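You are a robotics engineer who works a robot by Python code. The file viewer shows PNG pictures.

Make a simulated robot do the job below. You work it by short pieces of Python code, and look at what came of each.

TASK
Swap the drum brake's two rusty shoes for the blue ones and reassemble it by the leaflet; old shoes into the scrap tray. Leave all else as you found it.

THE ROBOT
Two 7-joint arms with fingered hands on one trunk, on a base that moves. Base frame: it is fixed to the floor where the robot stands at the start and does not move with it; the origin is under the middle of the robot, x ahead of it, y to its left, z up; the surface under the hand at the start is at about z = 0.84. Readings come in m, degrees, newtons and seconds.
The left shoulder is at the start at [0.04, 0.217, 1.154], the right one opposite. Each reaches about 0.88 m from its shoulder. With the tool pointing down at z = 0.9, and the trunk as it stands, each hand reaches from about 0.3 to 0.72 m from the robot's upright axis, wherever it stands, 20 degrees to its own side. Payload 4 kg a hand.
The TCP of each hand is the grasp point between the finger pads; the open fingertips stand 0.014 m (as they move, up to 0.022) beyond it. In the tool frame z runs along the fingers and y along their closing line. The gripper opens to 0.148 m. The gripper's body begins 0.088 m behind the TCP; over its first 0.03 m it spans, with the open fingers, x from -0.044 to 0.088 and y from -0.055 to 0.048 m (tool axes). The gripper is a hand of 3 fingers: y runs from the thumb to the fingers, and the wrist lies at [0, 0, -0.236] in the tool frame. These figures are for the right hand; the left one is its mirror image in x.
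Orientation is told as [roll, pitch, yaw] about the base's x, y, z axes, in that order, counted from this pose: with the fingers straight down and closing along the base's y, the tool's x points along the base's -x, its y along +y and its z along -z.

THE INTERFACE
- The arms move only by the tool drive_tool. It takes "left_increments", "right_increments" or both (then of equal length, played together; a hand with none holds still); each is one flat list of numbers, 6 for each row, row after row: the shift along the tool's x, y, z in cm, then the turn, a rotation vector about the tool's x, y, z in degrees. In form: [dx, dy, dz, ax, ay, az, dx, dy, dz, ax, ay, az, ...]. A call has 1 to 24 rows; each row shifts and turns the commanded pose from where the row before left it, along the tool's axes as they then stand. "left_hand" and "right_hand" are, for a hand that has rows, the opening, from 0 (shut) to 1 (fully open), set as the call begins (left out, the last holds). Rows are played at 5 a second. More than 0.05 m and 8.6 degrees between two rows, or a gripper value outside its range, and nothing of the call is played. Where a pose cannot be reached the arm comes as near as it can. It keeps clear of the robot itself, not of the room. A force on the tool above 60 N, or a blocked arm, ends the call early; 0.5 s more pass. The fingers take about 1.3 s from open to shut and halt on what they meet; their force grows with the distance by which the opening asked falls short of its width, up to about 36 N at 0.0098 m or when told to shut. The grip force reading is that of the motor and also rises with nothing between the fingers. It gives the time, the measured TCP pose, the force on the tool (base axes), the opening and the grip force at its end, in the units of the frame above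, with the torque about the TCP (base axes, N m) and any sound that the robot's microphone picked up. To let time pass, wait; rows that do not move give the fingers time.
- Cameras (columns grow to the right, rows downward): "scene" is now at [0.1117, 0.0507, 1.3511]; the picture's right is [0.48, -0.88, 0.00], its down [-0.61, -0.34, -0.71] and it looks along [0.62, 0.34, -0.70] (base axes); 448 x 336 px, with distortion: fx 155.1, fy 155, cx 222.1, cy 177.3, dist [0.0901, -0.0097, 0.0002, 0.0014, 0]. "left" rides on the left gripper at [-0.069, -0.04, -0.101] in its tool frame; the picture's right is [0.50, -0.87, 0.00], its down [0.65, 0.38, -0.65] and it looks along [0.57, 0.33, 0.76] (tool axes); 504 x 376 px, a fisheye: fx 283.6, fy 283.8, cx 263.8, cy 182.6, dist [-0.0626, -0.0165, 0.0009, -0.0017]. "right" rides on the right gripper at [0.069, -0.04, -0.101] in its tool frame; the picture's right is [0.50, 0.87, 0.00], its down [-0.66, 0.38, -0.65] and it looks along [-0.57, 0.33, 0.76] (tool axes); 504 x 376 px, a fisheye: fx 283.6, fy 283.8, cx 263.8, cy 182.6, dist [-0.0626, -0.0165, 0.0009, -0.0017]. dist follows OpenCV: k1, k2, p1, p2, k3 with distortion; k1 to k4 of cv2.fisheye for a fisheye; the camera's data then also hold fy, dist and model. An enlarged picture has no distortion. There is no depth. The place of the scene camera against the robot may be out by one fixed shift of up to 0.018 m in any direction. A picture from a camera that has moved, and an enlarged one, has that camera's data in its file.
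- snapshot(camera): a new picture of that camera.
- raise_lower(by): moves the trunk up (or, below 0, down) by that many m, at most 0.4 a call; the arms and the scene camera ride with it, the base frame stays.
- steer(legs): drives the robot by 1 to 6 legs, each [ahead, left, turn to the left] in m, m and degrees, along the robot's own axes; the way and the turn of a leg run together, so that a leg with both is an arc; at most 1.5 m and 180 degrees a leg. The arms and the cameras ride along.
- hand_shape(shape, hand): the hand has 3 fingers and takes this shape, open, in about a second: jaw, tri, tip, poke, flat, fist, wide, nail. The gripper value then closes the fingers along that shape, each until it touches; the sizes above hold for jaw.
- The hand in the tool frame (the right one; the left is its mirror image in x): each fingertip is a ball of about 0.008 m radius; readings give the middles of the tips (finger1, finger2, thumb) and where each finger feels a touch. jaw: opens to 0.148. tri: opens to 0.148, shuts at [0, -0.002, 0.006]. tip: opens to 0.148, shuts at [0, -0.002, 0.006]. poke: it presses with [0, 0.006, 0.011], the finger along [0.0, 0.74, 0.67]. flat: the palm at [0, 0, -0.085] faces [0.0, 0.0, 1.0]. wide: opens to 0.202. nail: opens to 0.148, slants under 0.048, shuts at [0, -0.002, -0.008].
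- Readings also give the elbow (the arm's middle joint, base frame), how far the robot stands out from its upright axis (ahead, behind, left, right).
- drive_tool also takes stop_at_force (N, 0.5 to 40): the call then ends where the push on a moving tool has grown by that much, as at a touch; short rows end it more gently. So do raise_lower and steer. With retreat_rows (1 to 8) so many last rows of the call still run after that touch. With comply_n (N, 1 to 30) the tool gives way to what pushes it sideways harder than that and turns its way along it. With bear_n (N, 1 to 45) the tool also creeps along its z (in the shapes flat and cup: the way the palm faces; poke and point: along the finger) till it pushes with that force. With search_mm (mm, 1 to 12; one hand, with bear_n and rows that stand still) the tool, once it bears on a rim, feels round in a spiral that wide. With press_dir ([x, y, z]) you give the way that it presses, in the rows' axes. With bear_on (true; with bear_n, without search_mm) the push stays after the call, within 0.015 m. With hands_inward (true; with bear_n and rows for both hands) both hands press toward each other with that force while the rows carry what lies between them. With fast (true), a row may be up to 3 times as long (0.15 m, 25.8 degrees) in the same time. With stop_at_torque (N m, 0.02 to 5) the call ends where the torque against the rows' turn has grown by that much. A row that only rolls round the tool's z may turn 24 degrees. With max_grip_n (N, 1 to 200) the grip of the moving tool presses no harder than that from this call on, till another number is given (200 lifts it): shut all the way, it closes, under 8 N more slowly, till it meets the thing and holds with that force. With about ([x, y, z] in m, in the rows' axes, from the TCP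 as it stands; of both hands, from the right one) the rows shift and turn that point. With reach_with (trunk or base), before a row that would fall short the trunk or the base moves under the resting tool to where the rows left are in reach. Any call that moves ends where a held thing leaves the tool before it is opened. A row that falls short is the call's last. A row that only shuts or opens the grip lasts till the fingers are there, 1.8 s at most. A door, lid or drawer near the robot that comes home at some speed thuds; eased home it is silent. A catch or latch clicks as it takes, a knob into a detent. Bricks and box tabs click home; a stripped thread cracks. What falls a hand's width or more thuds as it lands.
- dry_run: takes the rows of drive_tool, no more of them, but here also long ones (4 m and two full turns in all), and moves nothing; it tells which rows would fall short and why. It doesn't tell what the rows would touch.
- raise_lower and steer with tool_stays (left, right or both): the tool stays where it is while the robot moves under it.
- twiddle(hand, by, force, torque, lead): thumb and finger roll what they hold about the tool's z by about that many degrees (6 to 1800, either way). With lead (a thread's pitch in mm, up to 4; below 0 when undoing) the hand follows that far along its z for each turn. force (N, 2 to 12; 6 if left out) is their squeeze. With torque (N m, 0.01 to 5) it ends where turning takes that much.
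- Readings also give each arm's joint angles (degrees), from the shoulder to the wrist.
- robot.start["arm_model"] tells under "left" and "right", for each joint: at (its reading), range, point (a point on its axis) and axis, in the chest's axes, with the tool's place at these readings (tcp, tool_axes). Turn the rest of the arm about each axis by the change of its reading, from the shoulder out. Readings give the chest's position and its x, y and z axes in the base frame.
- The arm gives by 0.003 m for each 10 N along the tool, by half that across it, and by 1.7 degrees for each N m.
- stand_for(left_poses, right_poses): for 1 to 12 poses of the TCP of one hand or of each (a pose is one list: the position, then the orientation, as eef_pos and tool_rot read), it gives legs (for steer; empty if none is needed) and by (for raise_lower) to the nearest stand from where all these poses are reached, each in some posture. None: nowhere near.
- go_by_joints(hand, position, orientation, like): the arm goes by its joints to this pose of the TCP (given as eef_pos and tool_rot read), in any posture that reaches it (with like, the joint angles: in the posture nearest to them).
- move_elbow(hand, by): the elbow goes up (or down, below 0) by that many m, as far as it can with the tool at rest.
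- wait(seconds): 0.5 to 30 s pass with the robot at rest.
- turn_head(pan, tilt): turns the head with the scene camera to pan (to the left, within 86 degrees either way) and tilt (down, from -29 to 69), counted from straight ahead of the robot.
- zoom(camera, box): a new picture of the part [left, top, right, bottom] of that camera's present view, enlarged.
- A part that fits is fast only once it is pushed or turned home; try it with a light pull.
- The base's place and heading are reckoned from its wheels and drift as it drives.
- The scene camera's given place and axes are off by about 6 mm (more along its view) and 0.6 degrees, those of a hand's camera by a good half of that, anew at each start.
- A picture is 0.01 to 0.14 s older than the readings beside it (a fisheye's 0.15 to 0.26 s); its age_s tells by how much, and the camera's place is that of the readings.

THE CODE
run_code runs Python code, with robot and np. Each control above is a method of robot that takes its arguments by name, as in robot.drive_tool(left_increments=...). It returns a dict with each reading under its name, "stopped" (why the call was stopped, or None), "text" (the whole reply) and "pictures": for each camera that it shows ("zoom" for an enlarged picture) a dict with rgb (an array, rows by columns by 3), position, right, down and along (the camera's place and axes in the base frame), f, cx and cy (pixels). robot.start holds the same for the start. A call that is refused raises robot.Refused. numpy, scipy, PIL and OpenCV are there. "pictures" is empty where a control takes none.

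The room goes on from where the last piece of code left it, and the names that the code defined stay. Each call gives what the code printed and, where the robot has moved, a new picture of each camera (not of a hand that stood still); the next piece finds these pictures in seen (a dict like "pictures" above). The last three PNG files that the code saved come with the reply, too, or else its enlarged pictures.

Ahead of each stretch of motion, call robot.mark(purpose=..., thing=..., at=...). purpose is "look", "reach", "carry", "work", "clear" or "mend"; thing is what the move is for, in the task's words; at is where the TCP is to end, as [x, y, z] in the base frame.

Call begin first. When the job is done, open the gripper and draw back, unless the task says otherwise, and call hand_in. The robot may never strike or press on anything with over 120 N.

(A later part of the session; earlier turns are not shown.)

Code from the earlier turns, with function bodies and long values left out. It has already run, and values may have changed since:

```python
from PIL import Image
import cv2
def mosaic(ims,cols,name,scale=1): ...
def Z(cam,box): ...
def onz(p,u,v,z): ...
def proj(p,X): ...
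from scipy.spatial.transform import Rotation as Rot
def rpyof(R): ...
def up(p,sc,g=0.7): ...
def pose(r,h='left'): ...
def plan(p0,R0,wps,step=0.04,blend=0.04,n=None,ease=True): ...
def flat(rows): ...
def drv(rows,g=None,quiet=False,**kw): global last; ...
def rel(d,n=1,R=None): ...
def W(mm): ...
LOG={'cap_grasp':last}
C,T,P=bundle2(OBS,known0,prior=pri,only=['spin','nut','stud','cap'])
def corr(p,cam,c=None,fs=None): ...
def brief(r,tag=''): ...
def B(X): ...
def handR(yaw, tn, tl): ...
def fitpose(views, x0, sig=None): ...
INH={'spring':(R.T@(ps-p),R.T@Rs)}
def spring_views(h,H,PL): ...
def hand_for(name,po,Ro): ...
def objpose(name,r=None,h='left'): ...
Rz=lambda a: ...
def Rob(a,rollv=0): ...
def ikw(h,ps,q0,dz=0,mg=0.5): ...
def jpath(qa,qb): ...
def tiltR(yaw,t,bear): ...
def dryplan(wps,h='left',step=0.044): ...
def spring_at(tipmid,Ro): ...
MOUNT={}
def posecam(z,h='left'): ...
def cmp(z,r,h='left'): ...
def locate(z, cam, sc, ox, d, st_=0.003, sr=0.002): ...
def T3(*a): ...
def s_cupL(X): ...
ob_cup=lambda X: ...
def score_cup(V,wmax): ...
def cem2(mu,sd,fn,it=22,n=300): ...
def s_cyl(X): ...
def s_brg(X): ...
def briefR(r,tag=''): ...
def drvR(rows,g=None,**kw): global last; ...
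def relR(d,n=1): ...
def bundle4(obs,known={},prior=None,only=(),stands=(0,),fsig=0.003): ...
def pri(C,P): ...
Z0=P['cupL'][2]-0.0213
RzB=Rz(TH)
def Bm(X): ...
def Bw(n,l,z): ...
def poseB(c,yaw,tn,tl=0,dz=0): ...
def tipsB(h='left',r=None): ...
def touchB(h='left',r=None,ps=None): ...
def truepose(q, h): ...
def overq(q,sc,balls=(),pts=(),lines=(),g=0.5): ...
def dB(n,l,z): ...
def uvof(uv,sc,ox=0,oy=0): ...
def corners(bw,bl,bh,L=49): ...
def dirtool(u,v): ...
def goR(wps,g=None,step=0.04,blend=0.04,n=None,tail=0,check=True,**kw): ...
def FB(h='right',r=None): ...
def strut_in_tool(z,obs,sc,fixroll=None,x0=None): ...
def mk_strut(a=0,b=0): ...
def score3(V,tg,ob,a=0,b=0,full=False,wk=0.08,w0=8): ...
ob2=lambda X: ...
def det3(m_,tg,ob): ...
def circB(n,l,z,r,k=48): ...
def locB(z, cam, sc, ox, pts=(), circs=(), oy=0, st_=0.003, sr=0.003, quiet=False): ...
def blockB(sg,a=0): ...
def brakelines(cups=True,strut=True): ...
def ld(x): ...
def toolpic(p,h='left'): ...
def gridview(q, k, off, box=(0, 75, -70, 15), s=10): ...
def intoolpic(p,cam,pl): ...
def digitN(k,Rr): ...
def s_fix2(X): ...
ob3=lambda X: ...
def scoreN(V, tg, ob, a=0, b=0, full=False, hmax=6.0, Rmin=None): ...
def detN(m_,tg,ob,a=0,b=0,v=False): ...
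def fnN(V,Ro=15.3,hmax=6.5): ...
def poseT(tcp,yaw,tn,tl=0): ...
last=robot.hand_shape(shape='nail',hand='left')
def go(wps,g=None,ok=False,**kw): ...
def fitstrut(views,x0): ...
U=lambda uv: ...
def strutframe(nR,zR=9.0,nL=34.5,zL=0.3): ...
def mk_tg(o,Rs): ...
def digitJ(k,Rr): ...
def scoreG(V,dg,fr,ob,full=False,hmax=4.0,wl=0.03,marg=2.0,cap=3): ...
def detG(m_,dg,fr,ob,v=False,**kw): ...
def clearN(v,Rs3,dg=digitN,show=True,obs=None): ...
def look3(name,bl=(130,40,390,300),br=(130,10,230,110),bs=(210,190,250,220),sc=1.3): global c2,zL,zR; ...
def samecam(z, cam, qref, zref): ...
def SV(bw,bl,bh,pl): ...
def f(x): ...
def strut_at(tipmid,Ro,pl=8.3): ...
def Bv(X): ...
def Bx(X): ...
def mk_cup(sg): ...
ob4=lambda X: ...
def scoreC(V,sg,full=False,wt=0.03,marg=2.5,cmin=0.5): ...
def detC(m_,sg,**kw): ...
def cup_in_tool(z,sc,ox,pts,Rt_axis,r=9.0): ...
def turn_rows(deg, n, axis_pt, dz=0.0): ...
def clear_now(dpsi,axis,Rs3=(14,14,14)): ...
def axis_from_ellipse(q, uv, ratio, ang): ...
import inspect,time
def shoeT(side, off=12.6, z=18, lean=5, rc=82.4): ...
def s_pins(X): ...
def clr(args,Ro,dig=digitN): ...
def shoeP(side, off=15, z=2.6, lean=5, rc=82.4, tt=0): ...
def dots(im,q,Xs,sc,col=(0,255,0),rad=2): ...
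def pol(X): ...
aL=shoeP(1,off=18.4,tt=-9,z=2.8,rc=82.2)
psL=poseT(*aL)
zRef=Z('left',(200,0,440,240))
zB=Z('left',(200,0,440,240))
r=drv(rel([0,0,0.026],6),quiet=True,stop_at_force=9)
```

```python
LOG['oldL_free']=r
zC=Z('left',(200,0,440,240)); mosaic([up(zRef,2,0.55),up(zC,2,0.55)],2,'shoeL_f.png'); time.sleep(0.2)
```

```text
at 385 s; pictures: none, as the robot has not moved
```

View /workdir/runs/start0/shoeL_f.png

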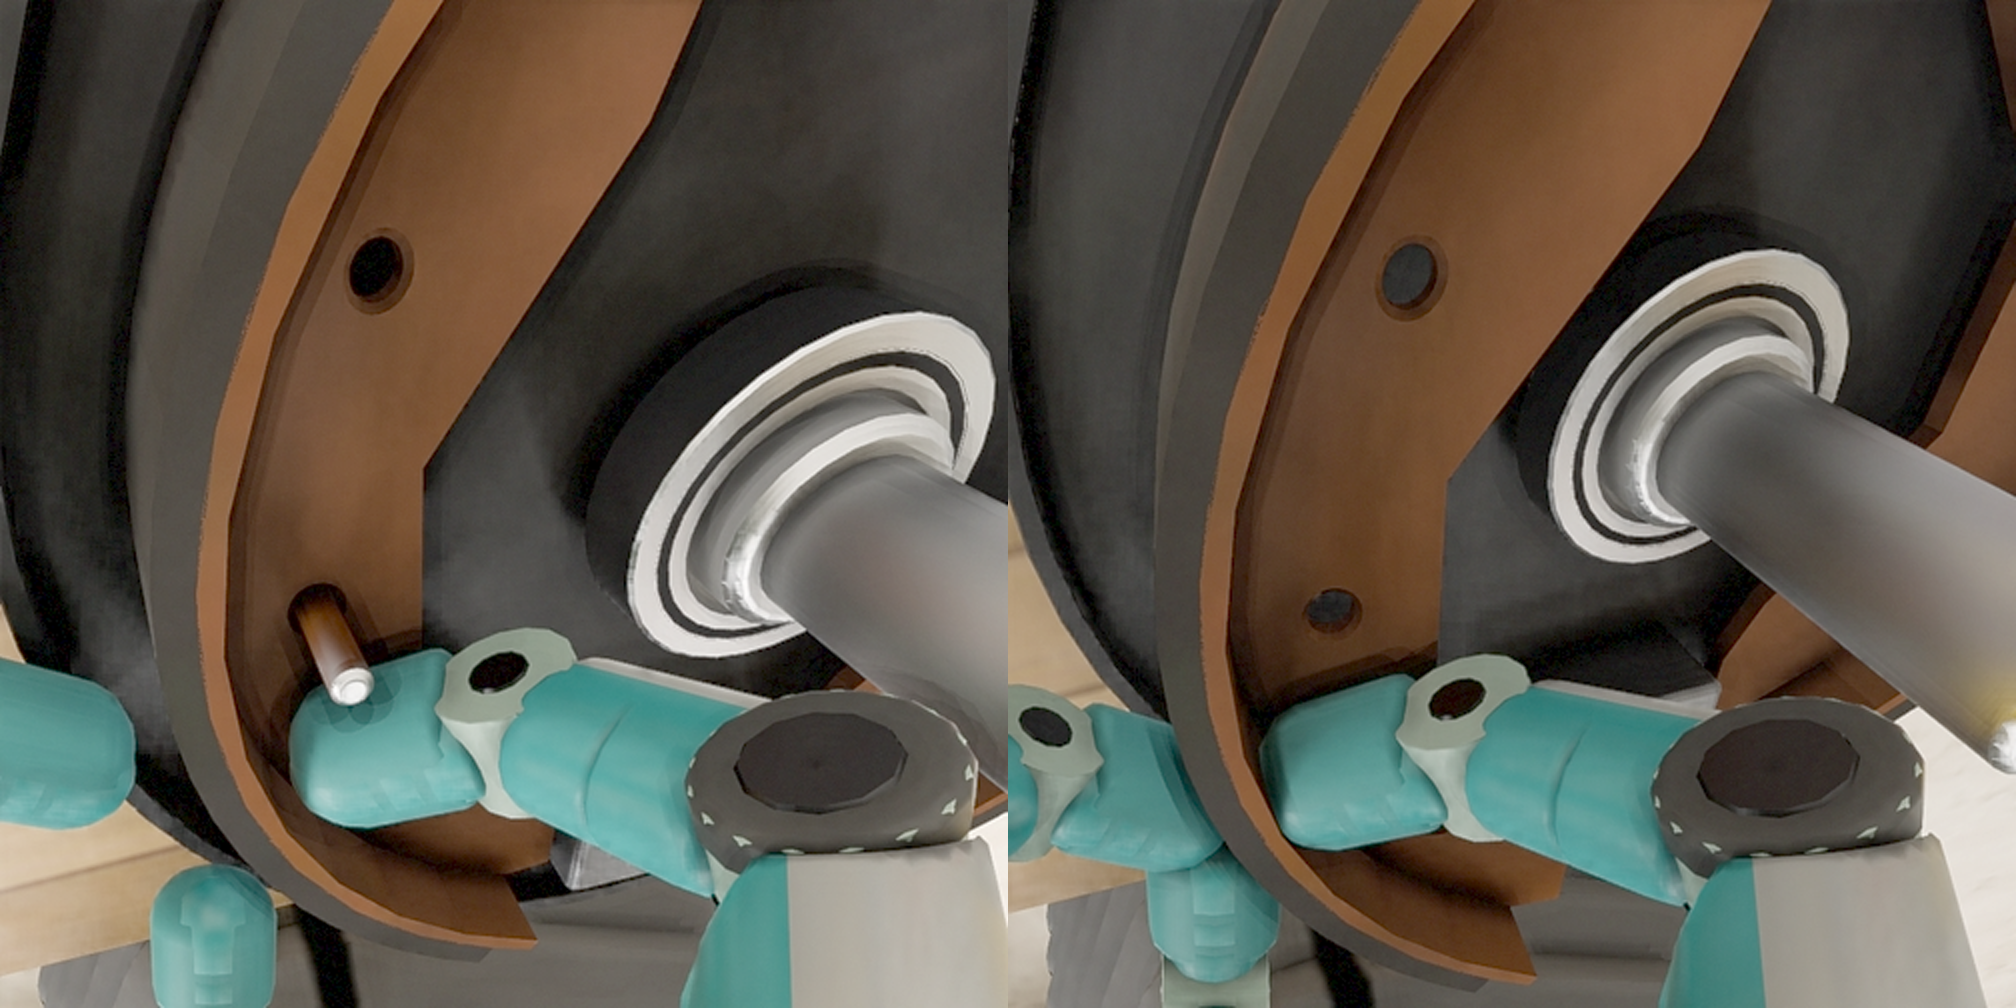

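```python
qR0=locB(zRef,'left',2,0,pts=[((0,58,19),(351,687))],circs=[((0,0,8.1,20.7),[(915,312),(995,385),(710,657),(627,580),(680,440),(790,352),(650,635),(975,330)])])
print('true',Bm(truepose(qR0,'left')[0]))
FE=[('strut',(378,270),(1411,277),2.7),('pin',(316,609),(1333,611),2.7),('v1',(424,470),(1448,481),2.7),('v2',(651,122),(1700,145),2.7),('rimend',(537,940),(1535,977),18.3),('rimendweb',(506,875),(1510,909),2.7),('webend',(551,861),(1560,898),2.7)]
M=[]
for n_,u0,u1,z_ in FE:
    X=Bm(onz(qR0,*uvof(u0,2),Z0+z_/1000)); M.append((X,u1)); print(n_,X)
qC=corr(zC,'left')
x0=np.concatenate([Bw(0,0,26),Rot.from_matrix(RzB).as_rotvec()])
po,Ro,res=fitpose([(qC,2,1008,1,M)],x0); print(res, Bm(po+Ro@np.array([0,.058,.0027])), np.degrees(Rot.from_matrix(RzB.T@Ro).as_rotvec()))
```

```text
cam shift (brake mm) [ 0.8  0.7 -0.2] rot [ 0.01 -0.08 -0.05] res [ 0.2 -0.2  1.6 -0.6 -0.7  0.8 -3.1  0.5  1.5 -0.3]
true [-25.4  76.9   3.8]
strut [34.7 48.3  2.7]
pin [ 0.1 58.   2.7]
v1 [14.3 44.   2.7]
v2 [40.1 23.4  2.7]
rimend [-66.3  29.6  18.3]
rimendweb [-67.8  28.5   2.7]
webend [-66.9  19.9   2.7]
[1.4 1.2 0.2 0.8 0.3 1.1 0.3] [-2.3 56.8 28.5] [-5.9188  2.011  -2.5903]
at 385 s; pictures: none, as the robot has not moved
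```

```python
p,R=pose(last); INH['oldL']=(R.T@(po-p),R.T@Ro)
Rlev=RzB@Ro.T@R   # hand attitude that holds the shoe level
print(rpyof(Rlev))
Rs=Rot.from_rotvec(dB(0,-1,0)*1000*np.radians(2)).as_matrix()@Rlev
pS=Bw(120,-241,0); pS[2]=0.859
wps=[(Bw(-15,90,58),R),(Bw(105,88,66),Rlev),(Bw(135,-70,60),Rs),(pS+[0,0,0.065],Rs),(pS+[0,0,0.015],Rs)]
print(dryplan(wps),dryplan(wps+[(pS-[0,0,0.004],Rs)]),rpyof(Rs))
```

```text
[-0.1641  5.0175 42.0916]
('every row is in reach', 14) ('every row is in reach', 15) [-0.8883  3.1526 42.04  ]
at 385 s; pictures: scene
```

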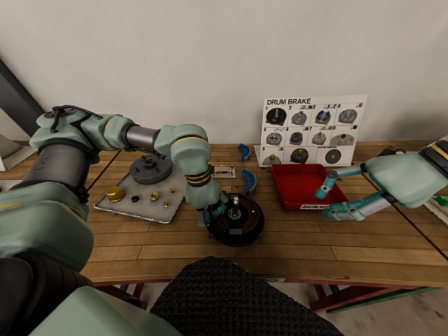

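```python
robot.mark(purpose='carry',thing='old left brake shoe',at=[float(x) for x in pS])
r=go(wps,step=0.036,blend=0.035); print(r['left_joint angles'])
time.sleep(0.3); cS=Z('scene',(250,140,350,215)); sl=robot.snapshot(camera='left')['pictures']['left']; mosaic([up(sl,1.7,0.6),up(cS,1.9,0.6)],2,'scrap_b.png'); time.sleep(0.2)
```

```text
rows 17 err mm [-1.1 -1.5  0.8] deg [-0.09  0.38 -0.35]
 t 389.6 [0.5879, 0.1727, 0.8748] [-0.7, 3.5, 41.7] F [0.5, -1.3, -1.5] M [0.05, 0.06, 0.0] w 0.0059 g 20.1 q7 -21.6  
[88.2, 1.2, -95.0, 51.2, -116.1, 100.4, -21.6]
at 390 s; pictures: scene, left, scrap_b.png
```

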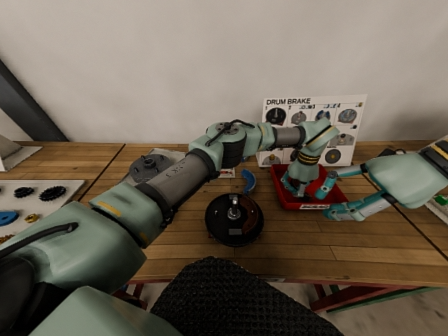

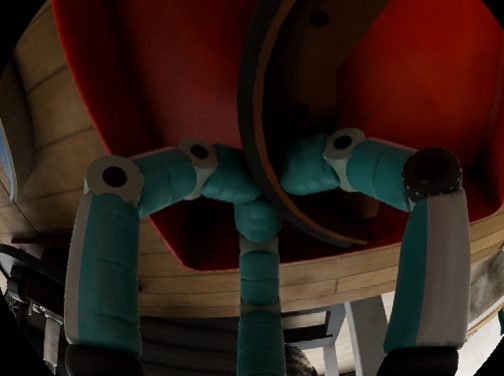

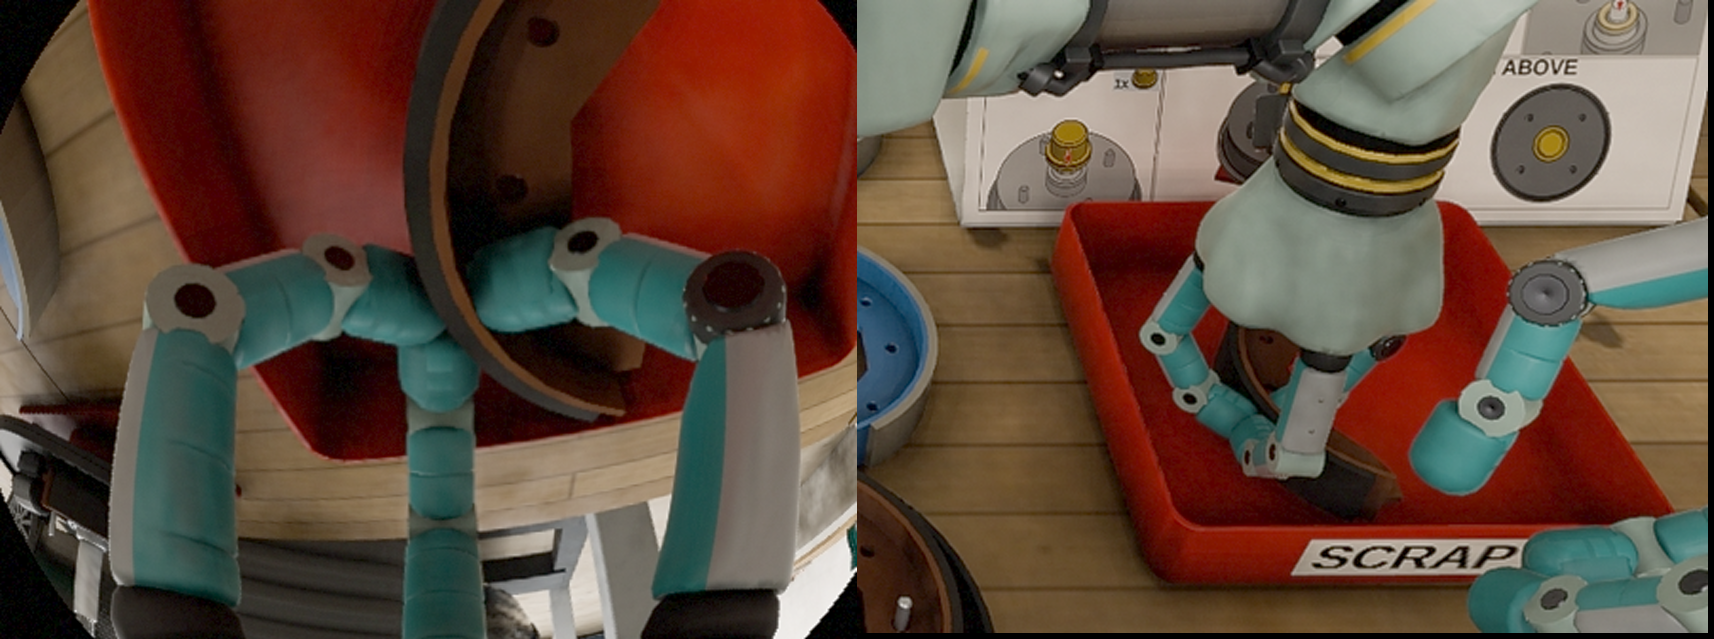

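```python
rows=np.vstack([rel(dB(4,0,-8),2),rel([0,0,-0.011],6)])
r=drv(rows,quiet=True,stop_at_force=2.5); brief(r); LOG['oldL_place']=r
```

```text
t 392.0 [0.5927, 0.1745, 0.8589] [-0.6, 3.4, 41.8] F [0.3, 0.4, -0.9] M [0.01, 0.05, 0.06] w 0.0059 g 20.0 q7 -22.6 STOP stopped in row 8 (left hand): the force on the tool changed by as much
at 392 s; pictures: scene, left
```

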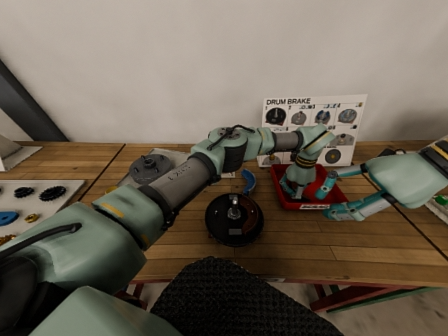

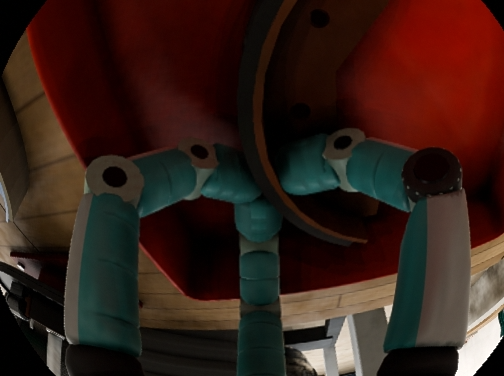

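```python
def camof(ps,h):
    t,Q=MOUNT[h]; A=ps[1]@Q
    s=seen[h] if h in seen else None
    return dict(position=ps[0]+ps[1]@t,right=A[:,0],down=A[:,1],along=A[:,2],f=283.6,fy=283.8,cx=263.8,cy=182.6,model='fisheye',dist=[-0.0626,-0.0165,0.0009,-0.0017])
for tcp,yaw,tn,tl in [((95,110,125),105,-8,-26),((95,110,125),110,-5,-28),((80,100,125),112,-3,-30)]:
    ps=poseT(tcp,yaw,tn,tl); c=camof(ps,'left')
    print(tcp,Bm(c['position']),np.round(proj(c,np.array([Bw(0,-58,10),Bw(60,-25,3),Bw(-60,-25,3),Bw(0,0,85),Bw(0,58,10),Bw(195,-90,-45)]))).tolist(),ikw('left',ps,[100,40,-100,110,-110,100,60]))
```

```text
(95, 110, 125) [126.5 222.2 178.2] [[227.0, 148.0], [267.0, 122.0], [173.0, 137.0], [199.0, 188.0], [181.0, 90.0], [377.0, 109.0]] (array([103.,  73., -90., 115., -93.,  93.,  59.]), 0.0)
(95, 110, 125) [115.5 225.9 175.7] [[211.0, 143.0], [254.0, 118.0], [158.0, 131.0], [185.0, 184.0], [170.0, 84.0], [362.0, 108.0]] (array([103.,  75., -89., 118., -94.,  89.,  66.]), 0.0)
(80, 100, 125) [ 95.  218.2 172.2] [[212.0, 133.0], [258.0, 106.0], [156.0, 120.0], [189.0, 175.0], [174.0, 69.0], [365.0, 99.0]] (array([102.,  76., -89., 123., -94.,  84.,  74.]), 0.0)
at 392 s; pictures: none, as the robot has not moved
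```

```python
p,R=pose(last); psW=poseT((95,115,130),103,-8,-33)
robot.mark(purpose='clear',thing='old left brake shoe',at=[float(x) for x in psW[0]])
wps=[(p+[0,0,0.05],R),(Bw(135,-120,100),Rz(25)@R),psW]
rows=np.vstack([np.zeros((3,6)),plan(p,R,wps,0.04,0.03)]); print(len(rows),robot.dry_run(left_increments=flat(rows))['text'].split('\n')[0])
r=drv(rows,W(24),quiet=True); brief(r); print(r['left_joint angles'])
time.sleep(0.3); cS=Z('scene',(225,135,355,232)); zL=Z('left',(150,20,430,230)); mosaic([up(zL,1.8,0.55),up(cS,2,0.6)],2,'scrap_c.png'); time.sleep(0.2)
```

```text
18 every row is in reach
 t 397.2 [0.4358, 0.4996, 1.0292] [16.8, 30.1, 128.6] F [0.3, -0.9, -0.1] M [-0.01, -0.02, 0.0] w 0.0255 g 0.1 q7 55.4  
[81.1, 77.0, -63.3, 117.1, -93.0, 93.4, 55.4]
at 397 s; pictures: scene, left, scrap_c.png
```

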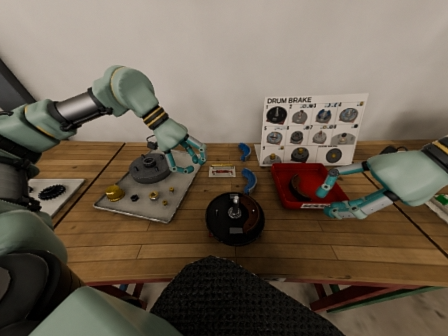

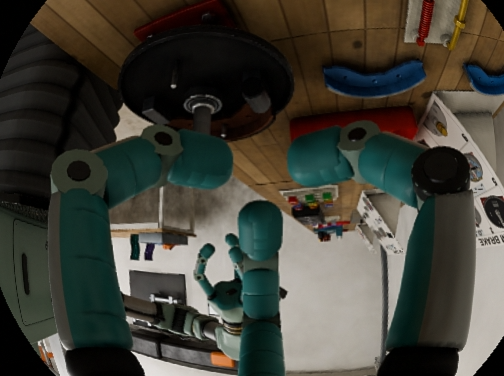

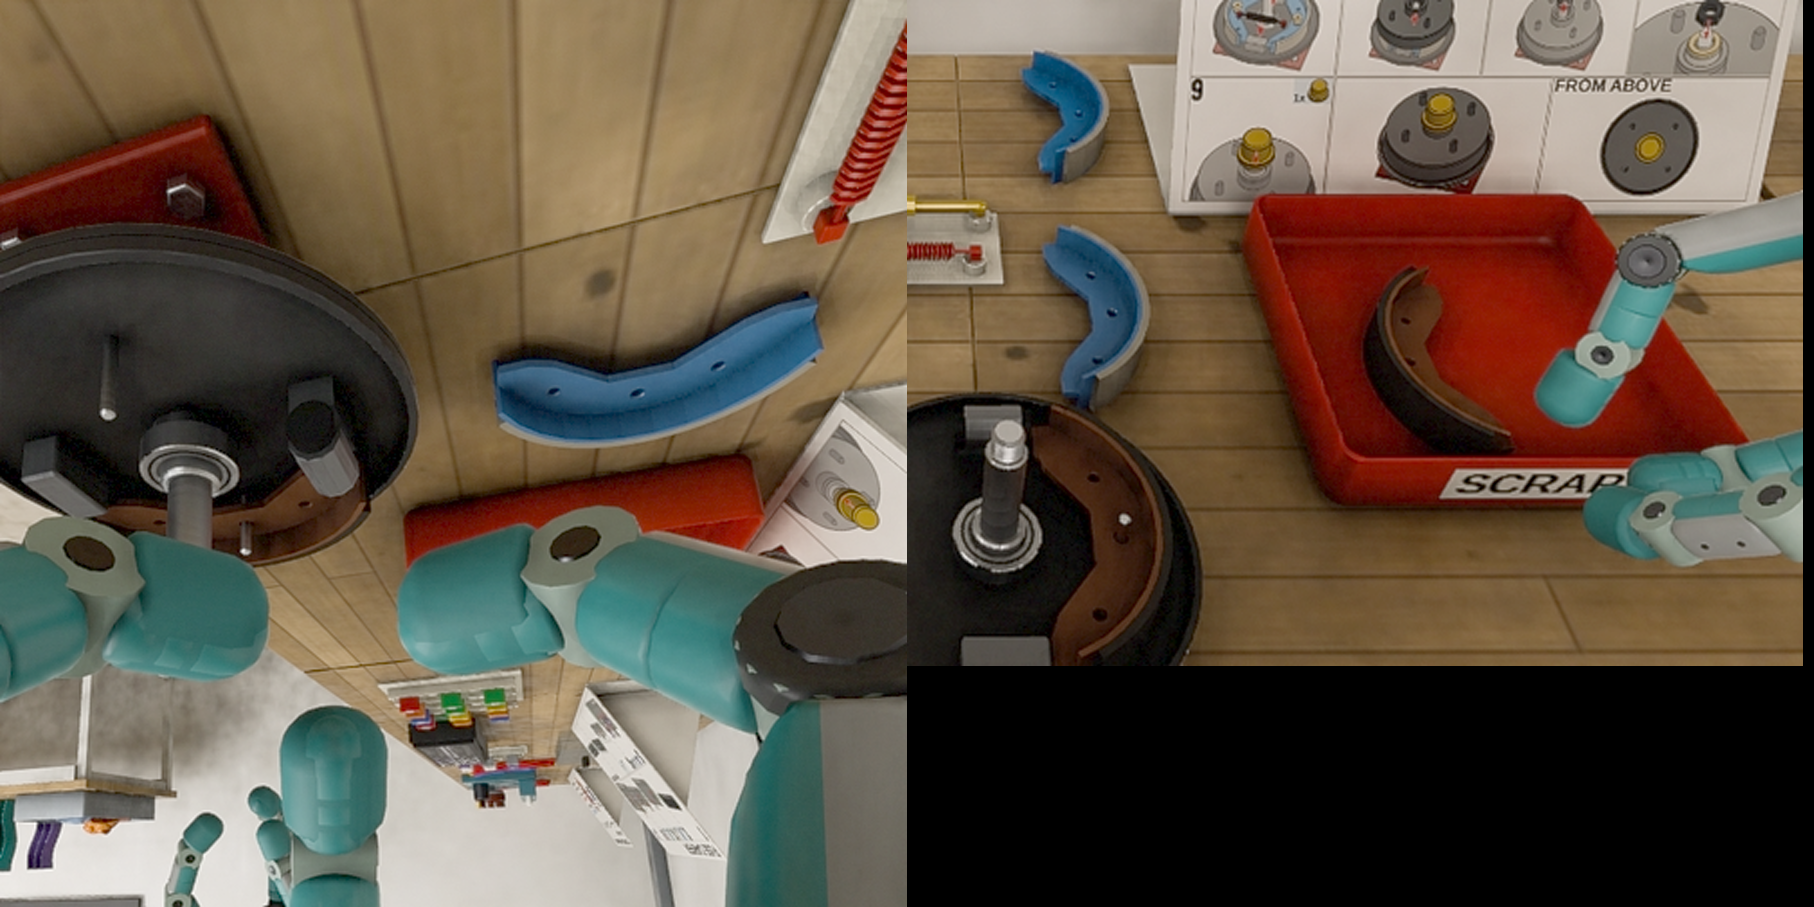

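```python
def briefR(r,tag=''):
    print(tag,'t',r['t'],r['right_eef_pos'],r['right_tool_rot'],'F',r.get('right_mean force',r['right_ft_force']),'M',r['right_moment'],'w',r['right_width'],'g',r['right_gripper_force'],'q',r['right_joint angles'],'' if not r['stopped'] else 'STOP '+r['stopped'][:70],('HEARD '+str(r['heard'])) if 'heard' in r else '')
def holes(side): return np.array([[-39.5,43*side,2.7],[0,58*side,2.7],[34.6,48.5*side,2.7]])
def fit2d(Mm,Xw):
    A=Mm[:,:2]/1000; Bq=np.array(Xw)[:,:2]; a0,b0=A.mean(0),Bq.mean(0); H=(A-a0).T@(Bq-b0); ang=np.degrees(np.arctan2(H[0,1]-H[1,0],H[0,0]+H[1,1])); Rm=Rz(ang)
    t=np.append(b0-Rm[:2,:2]@a0,np.mean(np.array(Xw)[:,2]-Mm[:,2]/1000)); return t,Rm,ang,np.round((Mm/1000@Rm.T+t-Xw)*1000,1)
t1,R1,a1,e1=fit2d(holes(-1),np.array([P['h13'],P['p07'],P['p06']])); print(t1,a1,e1)
t2,R2,a2,e2=fit2d(holes(1),np.array([P['p08'],P['p09'],P['h23']])); print(t2,a2,e2)
def grip_on(po,Ro,args): return po+Ro@np.array(args[0])/1000,Ro@handR(*args[1:])
aR=shoeP(-1,off=-18.4,lean=2,tt=0,z=3.6,rc=82.2); print(aR,clr(aR,20.5))
psR=poseT(*aR); gb1=grip_on(t1,R1,aR); print(psR[0],rpyof(psR[1]),gb1[0],rpyof(gb1[1]))
print(dryplan([(psR[0]+[0,0,0.03],psR[1]),psR],'right'),dryplan([(psR[0]+[0,0,0.1],psR[1]),(gb1[0]+[0,0,0.05],gb1[1]),gb1],'right'))
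for tt in (-5,-9,-12):
    a_=shoeP(-1,off=-18.4,lean=2,tt=tt,z=3.6,rc=82.2); g_=grip_on(t1,R1,a_); print(tt,a_[2:],dryplan([(psR[0]+[0,0,0.1],psR[1]),(g_[0]+[0,0,0.05],g_[1]),g_],'right'))
```

```text
[0.5835 0.3977 0.8524] 20.68481834762403 [[ 0.1  0.1 -0. ]
 [-0.2 -0.4 -0. ]
 [ 0.1  0.3  0. ]]
[0.7853 0.4697 0.8524] -157.5771088274619 [[-0.1 -0.1  0. ]
 [ 0.7  0.2 -0. ]
 [-0.6 -0.1 -0. ]]
((np.float64(-25.85161330134472), np.float64(-77.71281661811818), 3.6), -198.4, np.float64(0.6312980738942052), np.float64(1.897752023288993)) [[16.7, 6.1, 41.5, [-46.0, -82.1, 11.8]], [16.7, 6.1, 26.9, [-12.3, -93.3, 11.8]], [4.2, 1.2, 6.4, [-19.5, -58.6, 12.9]]]
[0.3945 0.2748 0.9043] [  -2.        0.     -177.5091] [0.5868 0.3159 0.856 ] [  -2.        0.     -177.7152]
('every row is in reach', 9) ('every row is in reach', 14)
-5 (np.float64(5.375678132116688), np.float64(0.31950683855348005)) ('every row is in reach', 14)
-9 (np.float64(9.171182178694675), np.float64(-0.9430893092349306)) ('every row is in reach', 14)
-12 (np.float64(12.017810213628165), np.float64(-1.8900364200762385)) ('every row is in reach', 14)
at 397 s; pictures: scene
```

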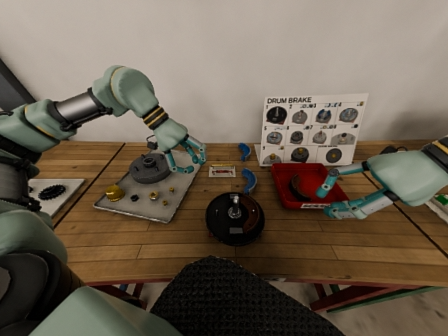

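```python
aR=shoeP(-1,off=-18.4,lean=2,tt=-2,z=3.6,rc=82.2); psR=poseT(*aR)
robot.mark(purpose='reach',thing='old right brake shoe',at=[float(x) for x in psR[0]])
last=robot.hand_shape(shape='nail',hand='right')
outR=dB(-0.316,-0.949,0)
r=goR([(psR[0]+outR*50+[0,0,0.05],Rz(-6)@psR[1]),(psR[0]+outR*2+[0,0,0.026],psR[1])],W(24),n=11,blend=0.03,tail=1)
print(r['right_fingertips'],Bm(r['right_eef_pos']))
time.sleep(0.3); zA=Z('right',(70,0,290,165)); q=corr(zA,'right'); im=up(zA,2.4,0.55).copy()
dots(im,q,[Bw(0,-58,19),Bw(0,-58,2.7),Bw(34.6,-48.5,2.7),Bw(14.4,-44.4,2.7),Bw(-14.4,-44.4,2.7)],2.4); dots(im,q,circB(0,0,8.1,20.7),2.4,rad=1); dots(im,q,circB(0,0,18.3,72,120),2.4,(255,255,0),1); dots(im,q,circB(0,0,18.3,79,120),2.4,(255,255,0),1)
Image.fromarray(im).save('shoeR_a.png'); time.sleep(0.2)
```

```text
t 401.2 [0.3945, 0.2727, 0.9306] [-1.7, 2.1, -177.2] F [0.4, -0.8, -0.1] M [-0.02, 0.0, -0.02] w 0.025 g 0.0 q [111.7, 3.1, -112.1, 106.8, -96.6, 74.1, -24.6]  
  rows 12 err mm [-0.4 -0.1  0.3] deg [-0.3  -0.11  0.33]
[[0.0181, 0.01, -0.0084], [-0.0175, 0.01, -0.0073], [0.0001, -0.0197, -0.0085]] [-26.6 -79.7  29.9]
at 401 s; pictures: scene, right, shoeR_a.png
```

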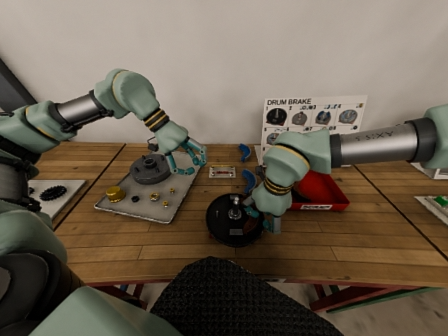

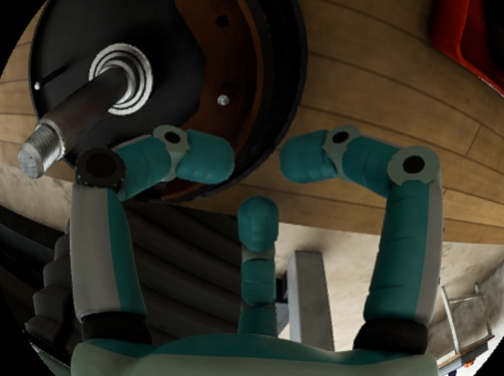

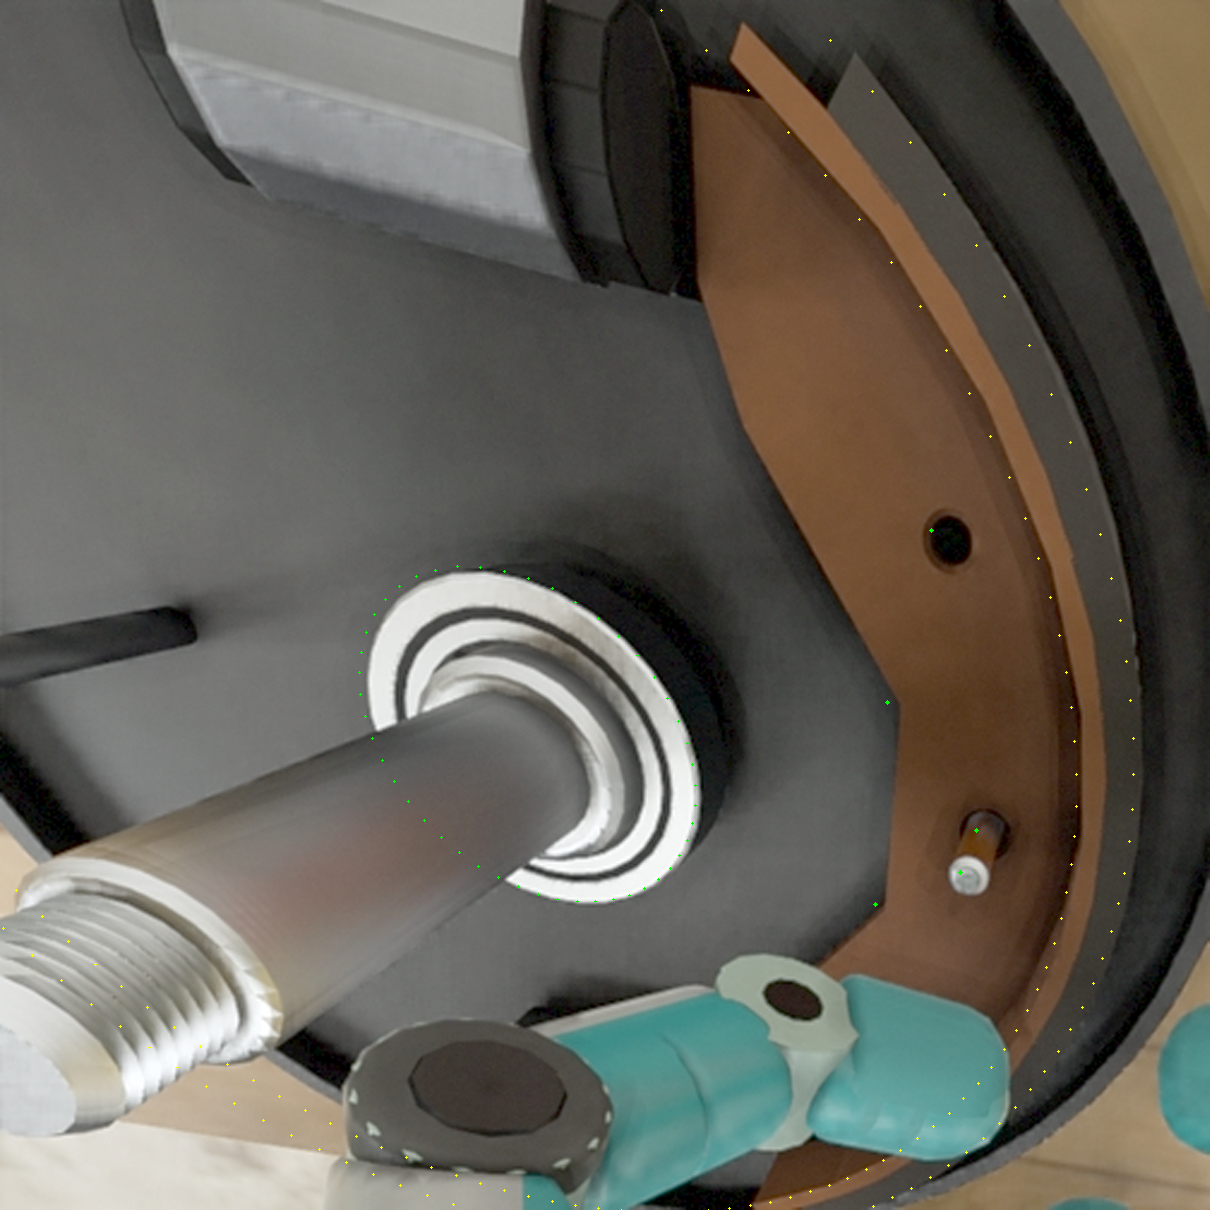

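```python
qA=locB(zA,'right',2.4,0,pts=[((0,-58,19),(968,876))],circs=[((0,0,8.1,20.7),[(478,571),(367,675),(590,904),(700,770),(650,660),(560,590),(680,865),(395,605)])])
tp,tR=truepose(qA,'right'); print('true',Bm(tp),'read',Bm(last['right_eef_pos']))
for n_,uv,z_ in [('webend',(691,86),2.7),('webend2',(698,285),2.7),('v2',(745,425),2.7),('v1',(899,708),2.7),('v1b',(886,905),2.7),('strut',(948,541),2.7),('pinhole',(986,833),2.7),('rimend in',(730,62),18.3),('rimend out',(744,22),18.3),('lining out',(855,53),18.3),('lining in',(828,107),18.3)]: print(n_,pol(onz(qA,*uvof(uv,2.4),Z0+z_/1000)))
LOG['oldR_hover']=(zA,qA)
im=up(zA,2.4,0.4).copy()
for l_,c_ in ((-18,(0,255,0)),(-20,(255,0,255))): dots(im,qA,[Bw(58.8+9.8*np.cos(t),l_,12.1+9.8*np.sin(t)) for t in np.linspace(0,2*np.pi,40)],2.4,c_,1)
Image.fromarray(cv2.resize(im[0:340,480:900],None,fx=2.4,fy=2.4,interpolation=cv2.INTER_CUBIC)).save('shoeR_b.png')
e=tp-np.array(last['right_eef_pos']); tgt=psR[0]-0.5*e
r=goR([(tgt+[0,0,0.017],psR[1]),(tgt,psR[1])],n=7,blend=0.008,stop_at_force=3)
print(Bm(r['right_eef_pos']),tipsB('right'),r.get('right_touch'))
time.sleep(0.3); zRefR=Z('right',(60,0,330,240)); LOG['shoeR_ref']=zRefR; mosaic([up(zRefR,2,0.55)],1,'shoeR_c.png'); time.sleep(0.2)
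```

```text
cam shift (brake mm) [0.2 1.  0.1] rot [ 0.01  0.02 -0.03] res [-0.1 -0.4  0.4 -0.7 -0.1  0.4 -1.  -0.5  0.7  0.7]
true [-27.  -79.6  30.4] read [-26.6 -79.7  29.9]
webend [ 65.7 -21.4  69.1  72. ]
webend2 [ 51.3 -21.2  55.5  67.5]
v2 [ 40.4 -25.8  47.9  57.4]
v1 [ 14.2 -45.   47.2  17.5]
v1b [-14.  -45.   47.1 -17.3]
strut [ 34.1 -49.5  60.1  34.6]
pinhole [  0.1 -58.5  58.5   0.1]
rimend in [ 65.7 -30.2  72.3  65.3]
rimend out [ 68.2 -31.4  75.1  65.3]
lining out [ 68.4 -40.5  79.5  59.4]
lining in [ 64.8 -38.3  75.3  59.4]
 t 403.0 [0.3958, 0.2749, 0.9045] [-2.2, 1.9, -177.8] F [-0.4, 0.8, 0.8] M [0.01, 0.0, 0.0] w 0.025 g 0.0 q [108.7, 2.5, -113.8, 106.3, -99.1, 72.0, -22.3]  
  rows 7 err mm [0.8 0.1 0.4] deg [ 0.19  0.11 -0.25]
[-24.6 -78.1   3.8] [[-11.  -93.5  12.4]
 [-45.1 -82.9  10.9]
 [-18.6 -59.7  13. ]] [None, None, [-0.0047, -0.0154, 0.0001]]
at 403 s; pictures: scene, right, shoeR_b.png, shoeR_c.png
```

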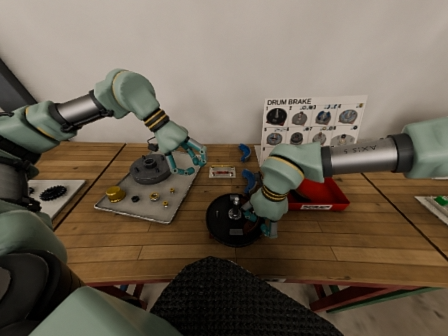

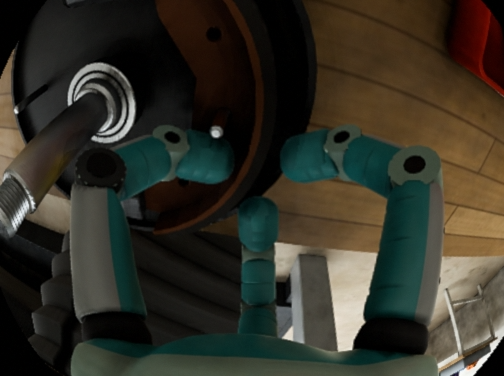

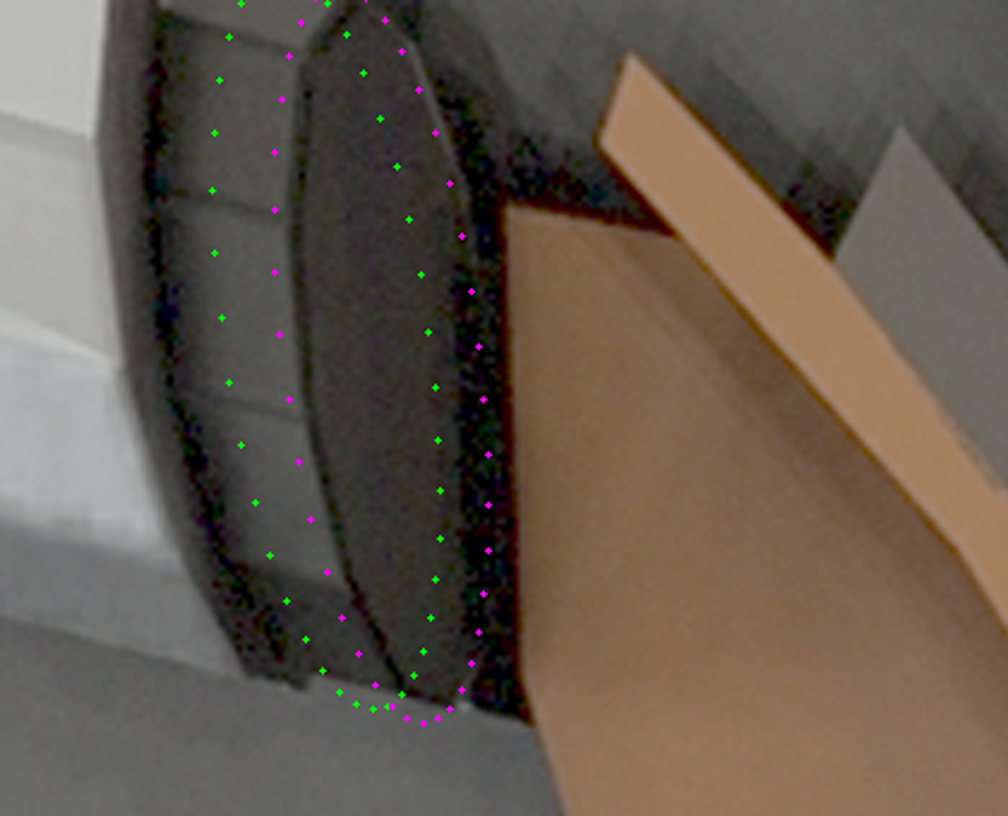

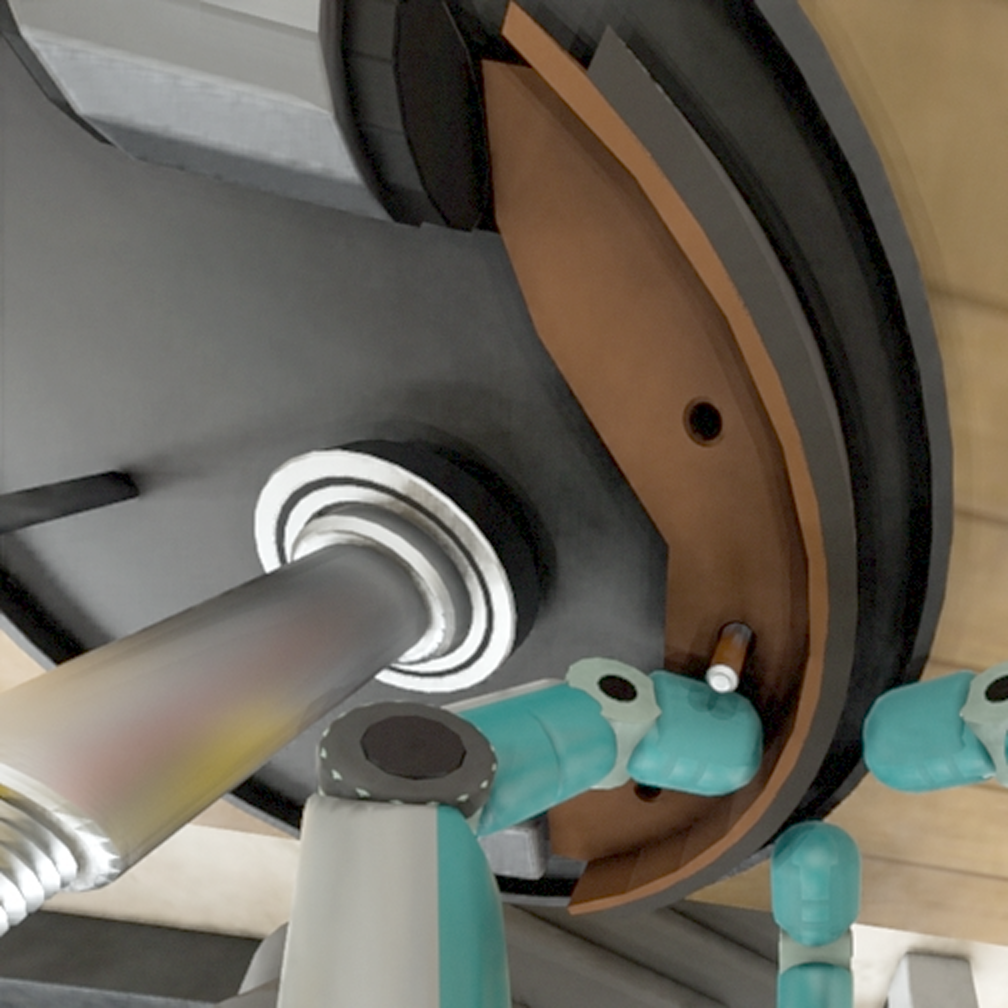

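```python
r=drvR(np.zeros((3,6)),0.0,max_grip_n=20); print(tipsB('right'),r['right_fingertips'],r.get('right_touch')); LOG['oldR_grasp']=r
assert r['right_gripper_force']>12 and 0.003<r['right_width']<0.011
robot.mark(purpose='carry',thing='old right brake shoe',at=[0.634,0.056,0.86])
r=drvR(relR([0,0,0.026],6),stop_at_force=9); print(tipsB('right'),r.get('right_touch')); LOG['oldR_free']=r
time.sleep(0.3); zC=Z('right',(60,0,330,240)); zL=Z('left',(170,70,290,160)); mosaic([up(zC,2,0.55),up(zL,1.8,0.55)],2,'shoeR_d.png'); time.sleep(0.2)
```

```text
t 404.9 [0.3955, 0.275, 0.9042] [-2.1, 1.9, -177.8] F [0.2, 0.41, 0.52] M [-0.07, 0.02, 0.02] w 0.006 g 20.3 q [108.7, 2.4, -113.8, 106.3, -99.1, 72.1, -22.3]  
[[-20.7 -83.2  11.5]
 [-32.1 -78.3  12.6]
 [-20.1 -63.2  12.6]] [[0.0059, 0.0034, -0.008], [-0.0064, 0.0024, -0.0095], [0.0001, -0.0157, -0.0086]] [None, None, [0.0, -0.0109, -0.0043]]
 t 406.7 [0.3951, 0.2746, 0.9296] [-2.1, 1.8, -177.8] F [0.1, 0.0, -2.4] M [-0.06, 0.01, -0.04] w 0.0053 g 19.9 q [111.2, 3.0, -111.9, 106.2, -96.5, 74.2, -24.5]  
[[-23.3 -81.9  36.7]
 [-32.8 -79.2  37.2]
 [-20.6 -63.5  38. ]] [None, None, [-0.0008, -0.0121, -0.0045]]
at 407 s; pictures: scene, right
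```

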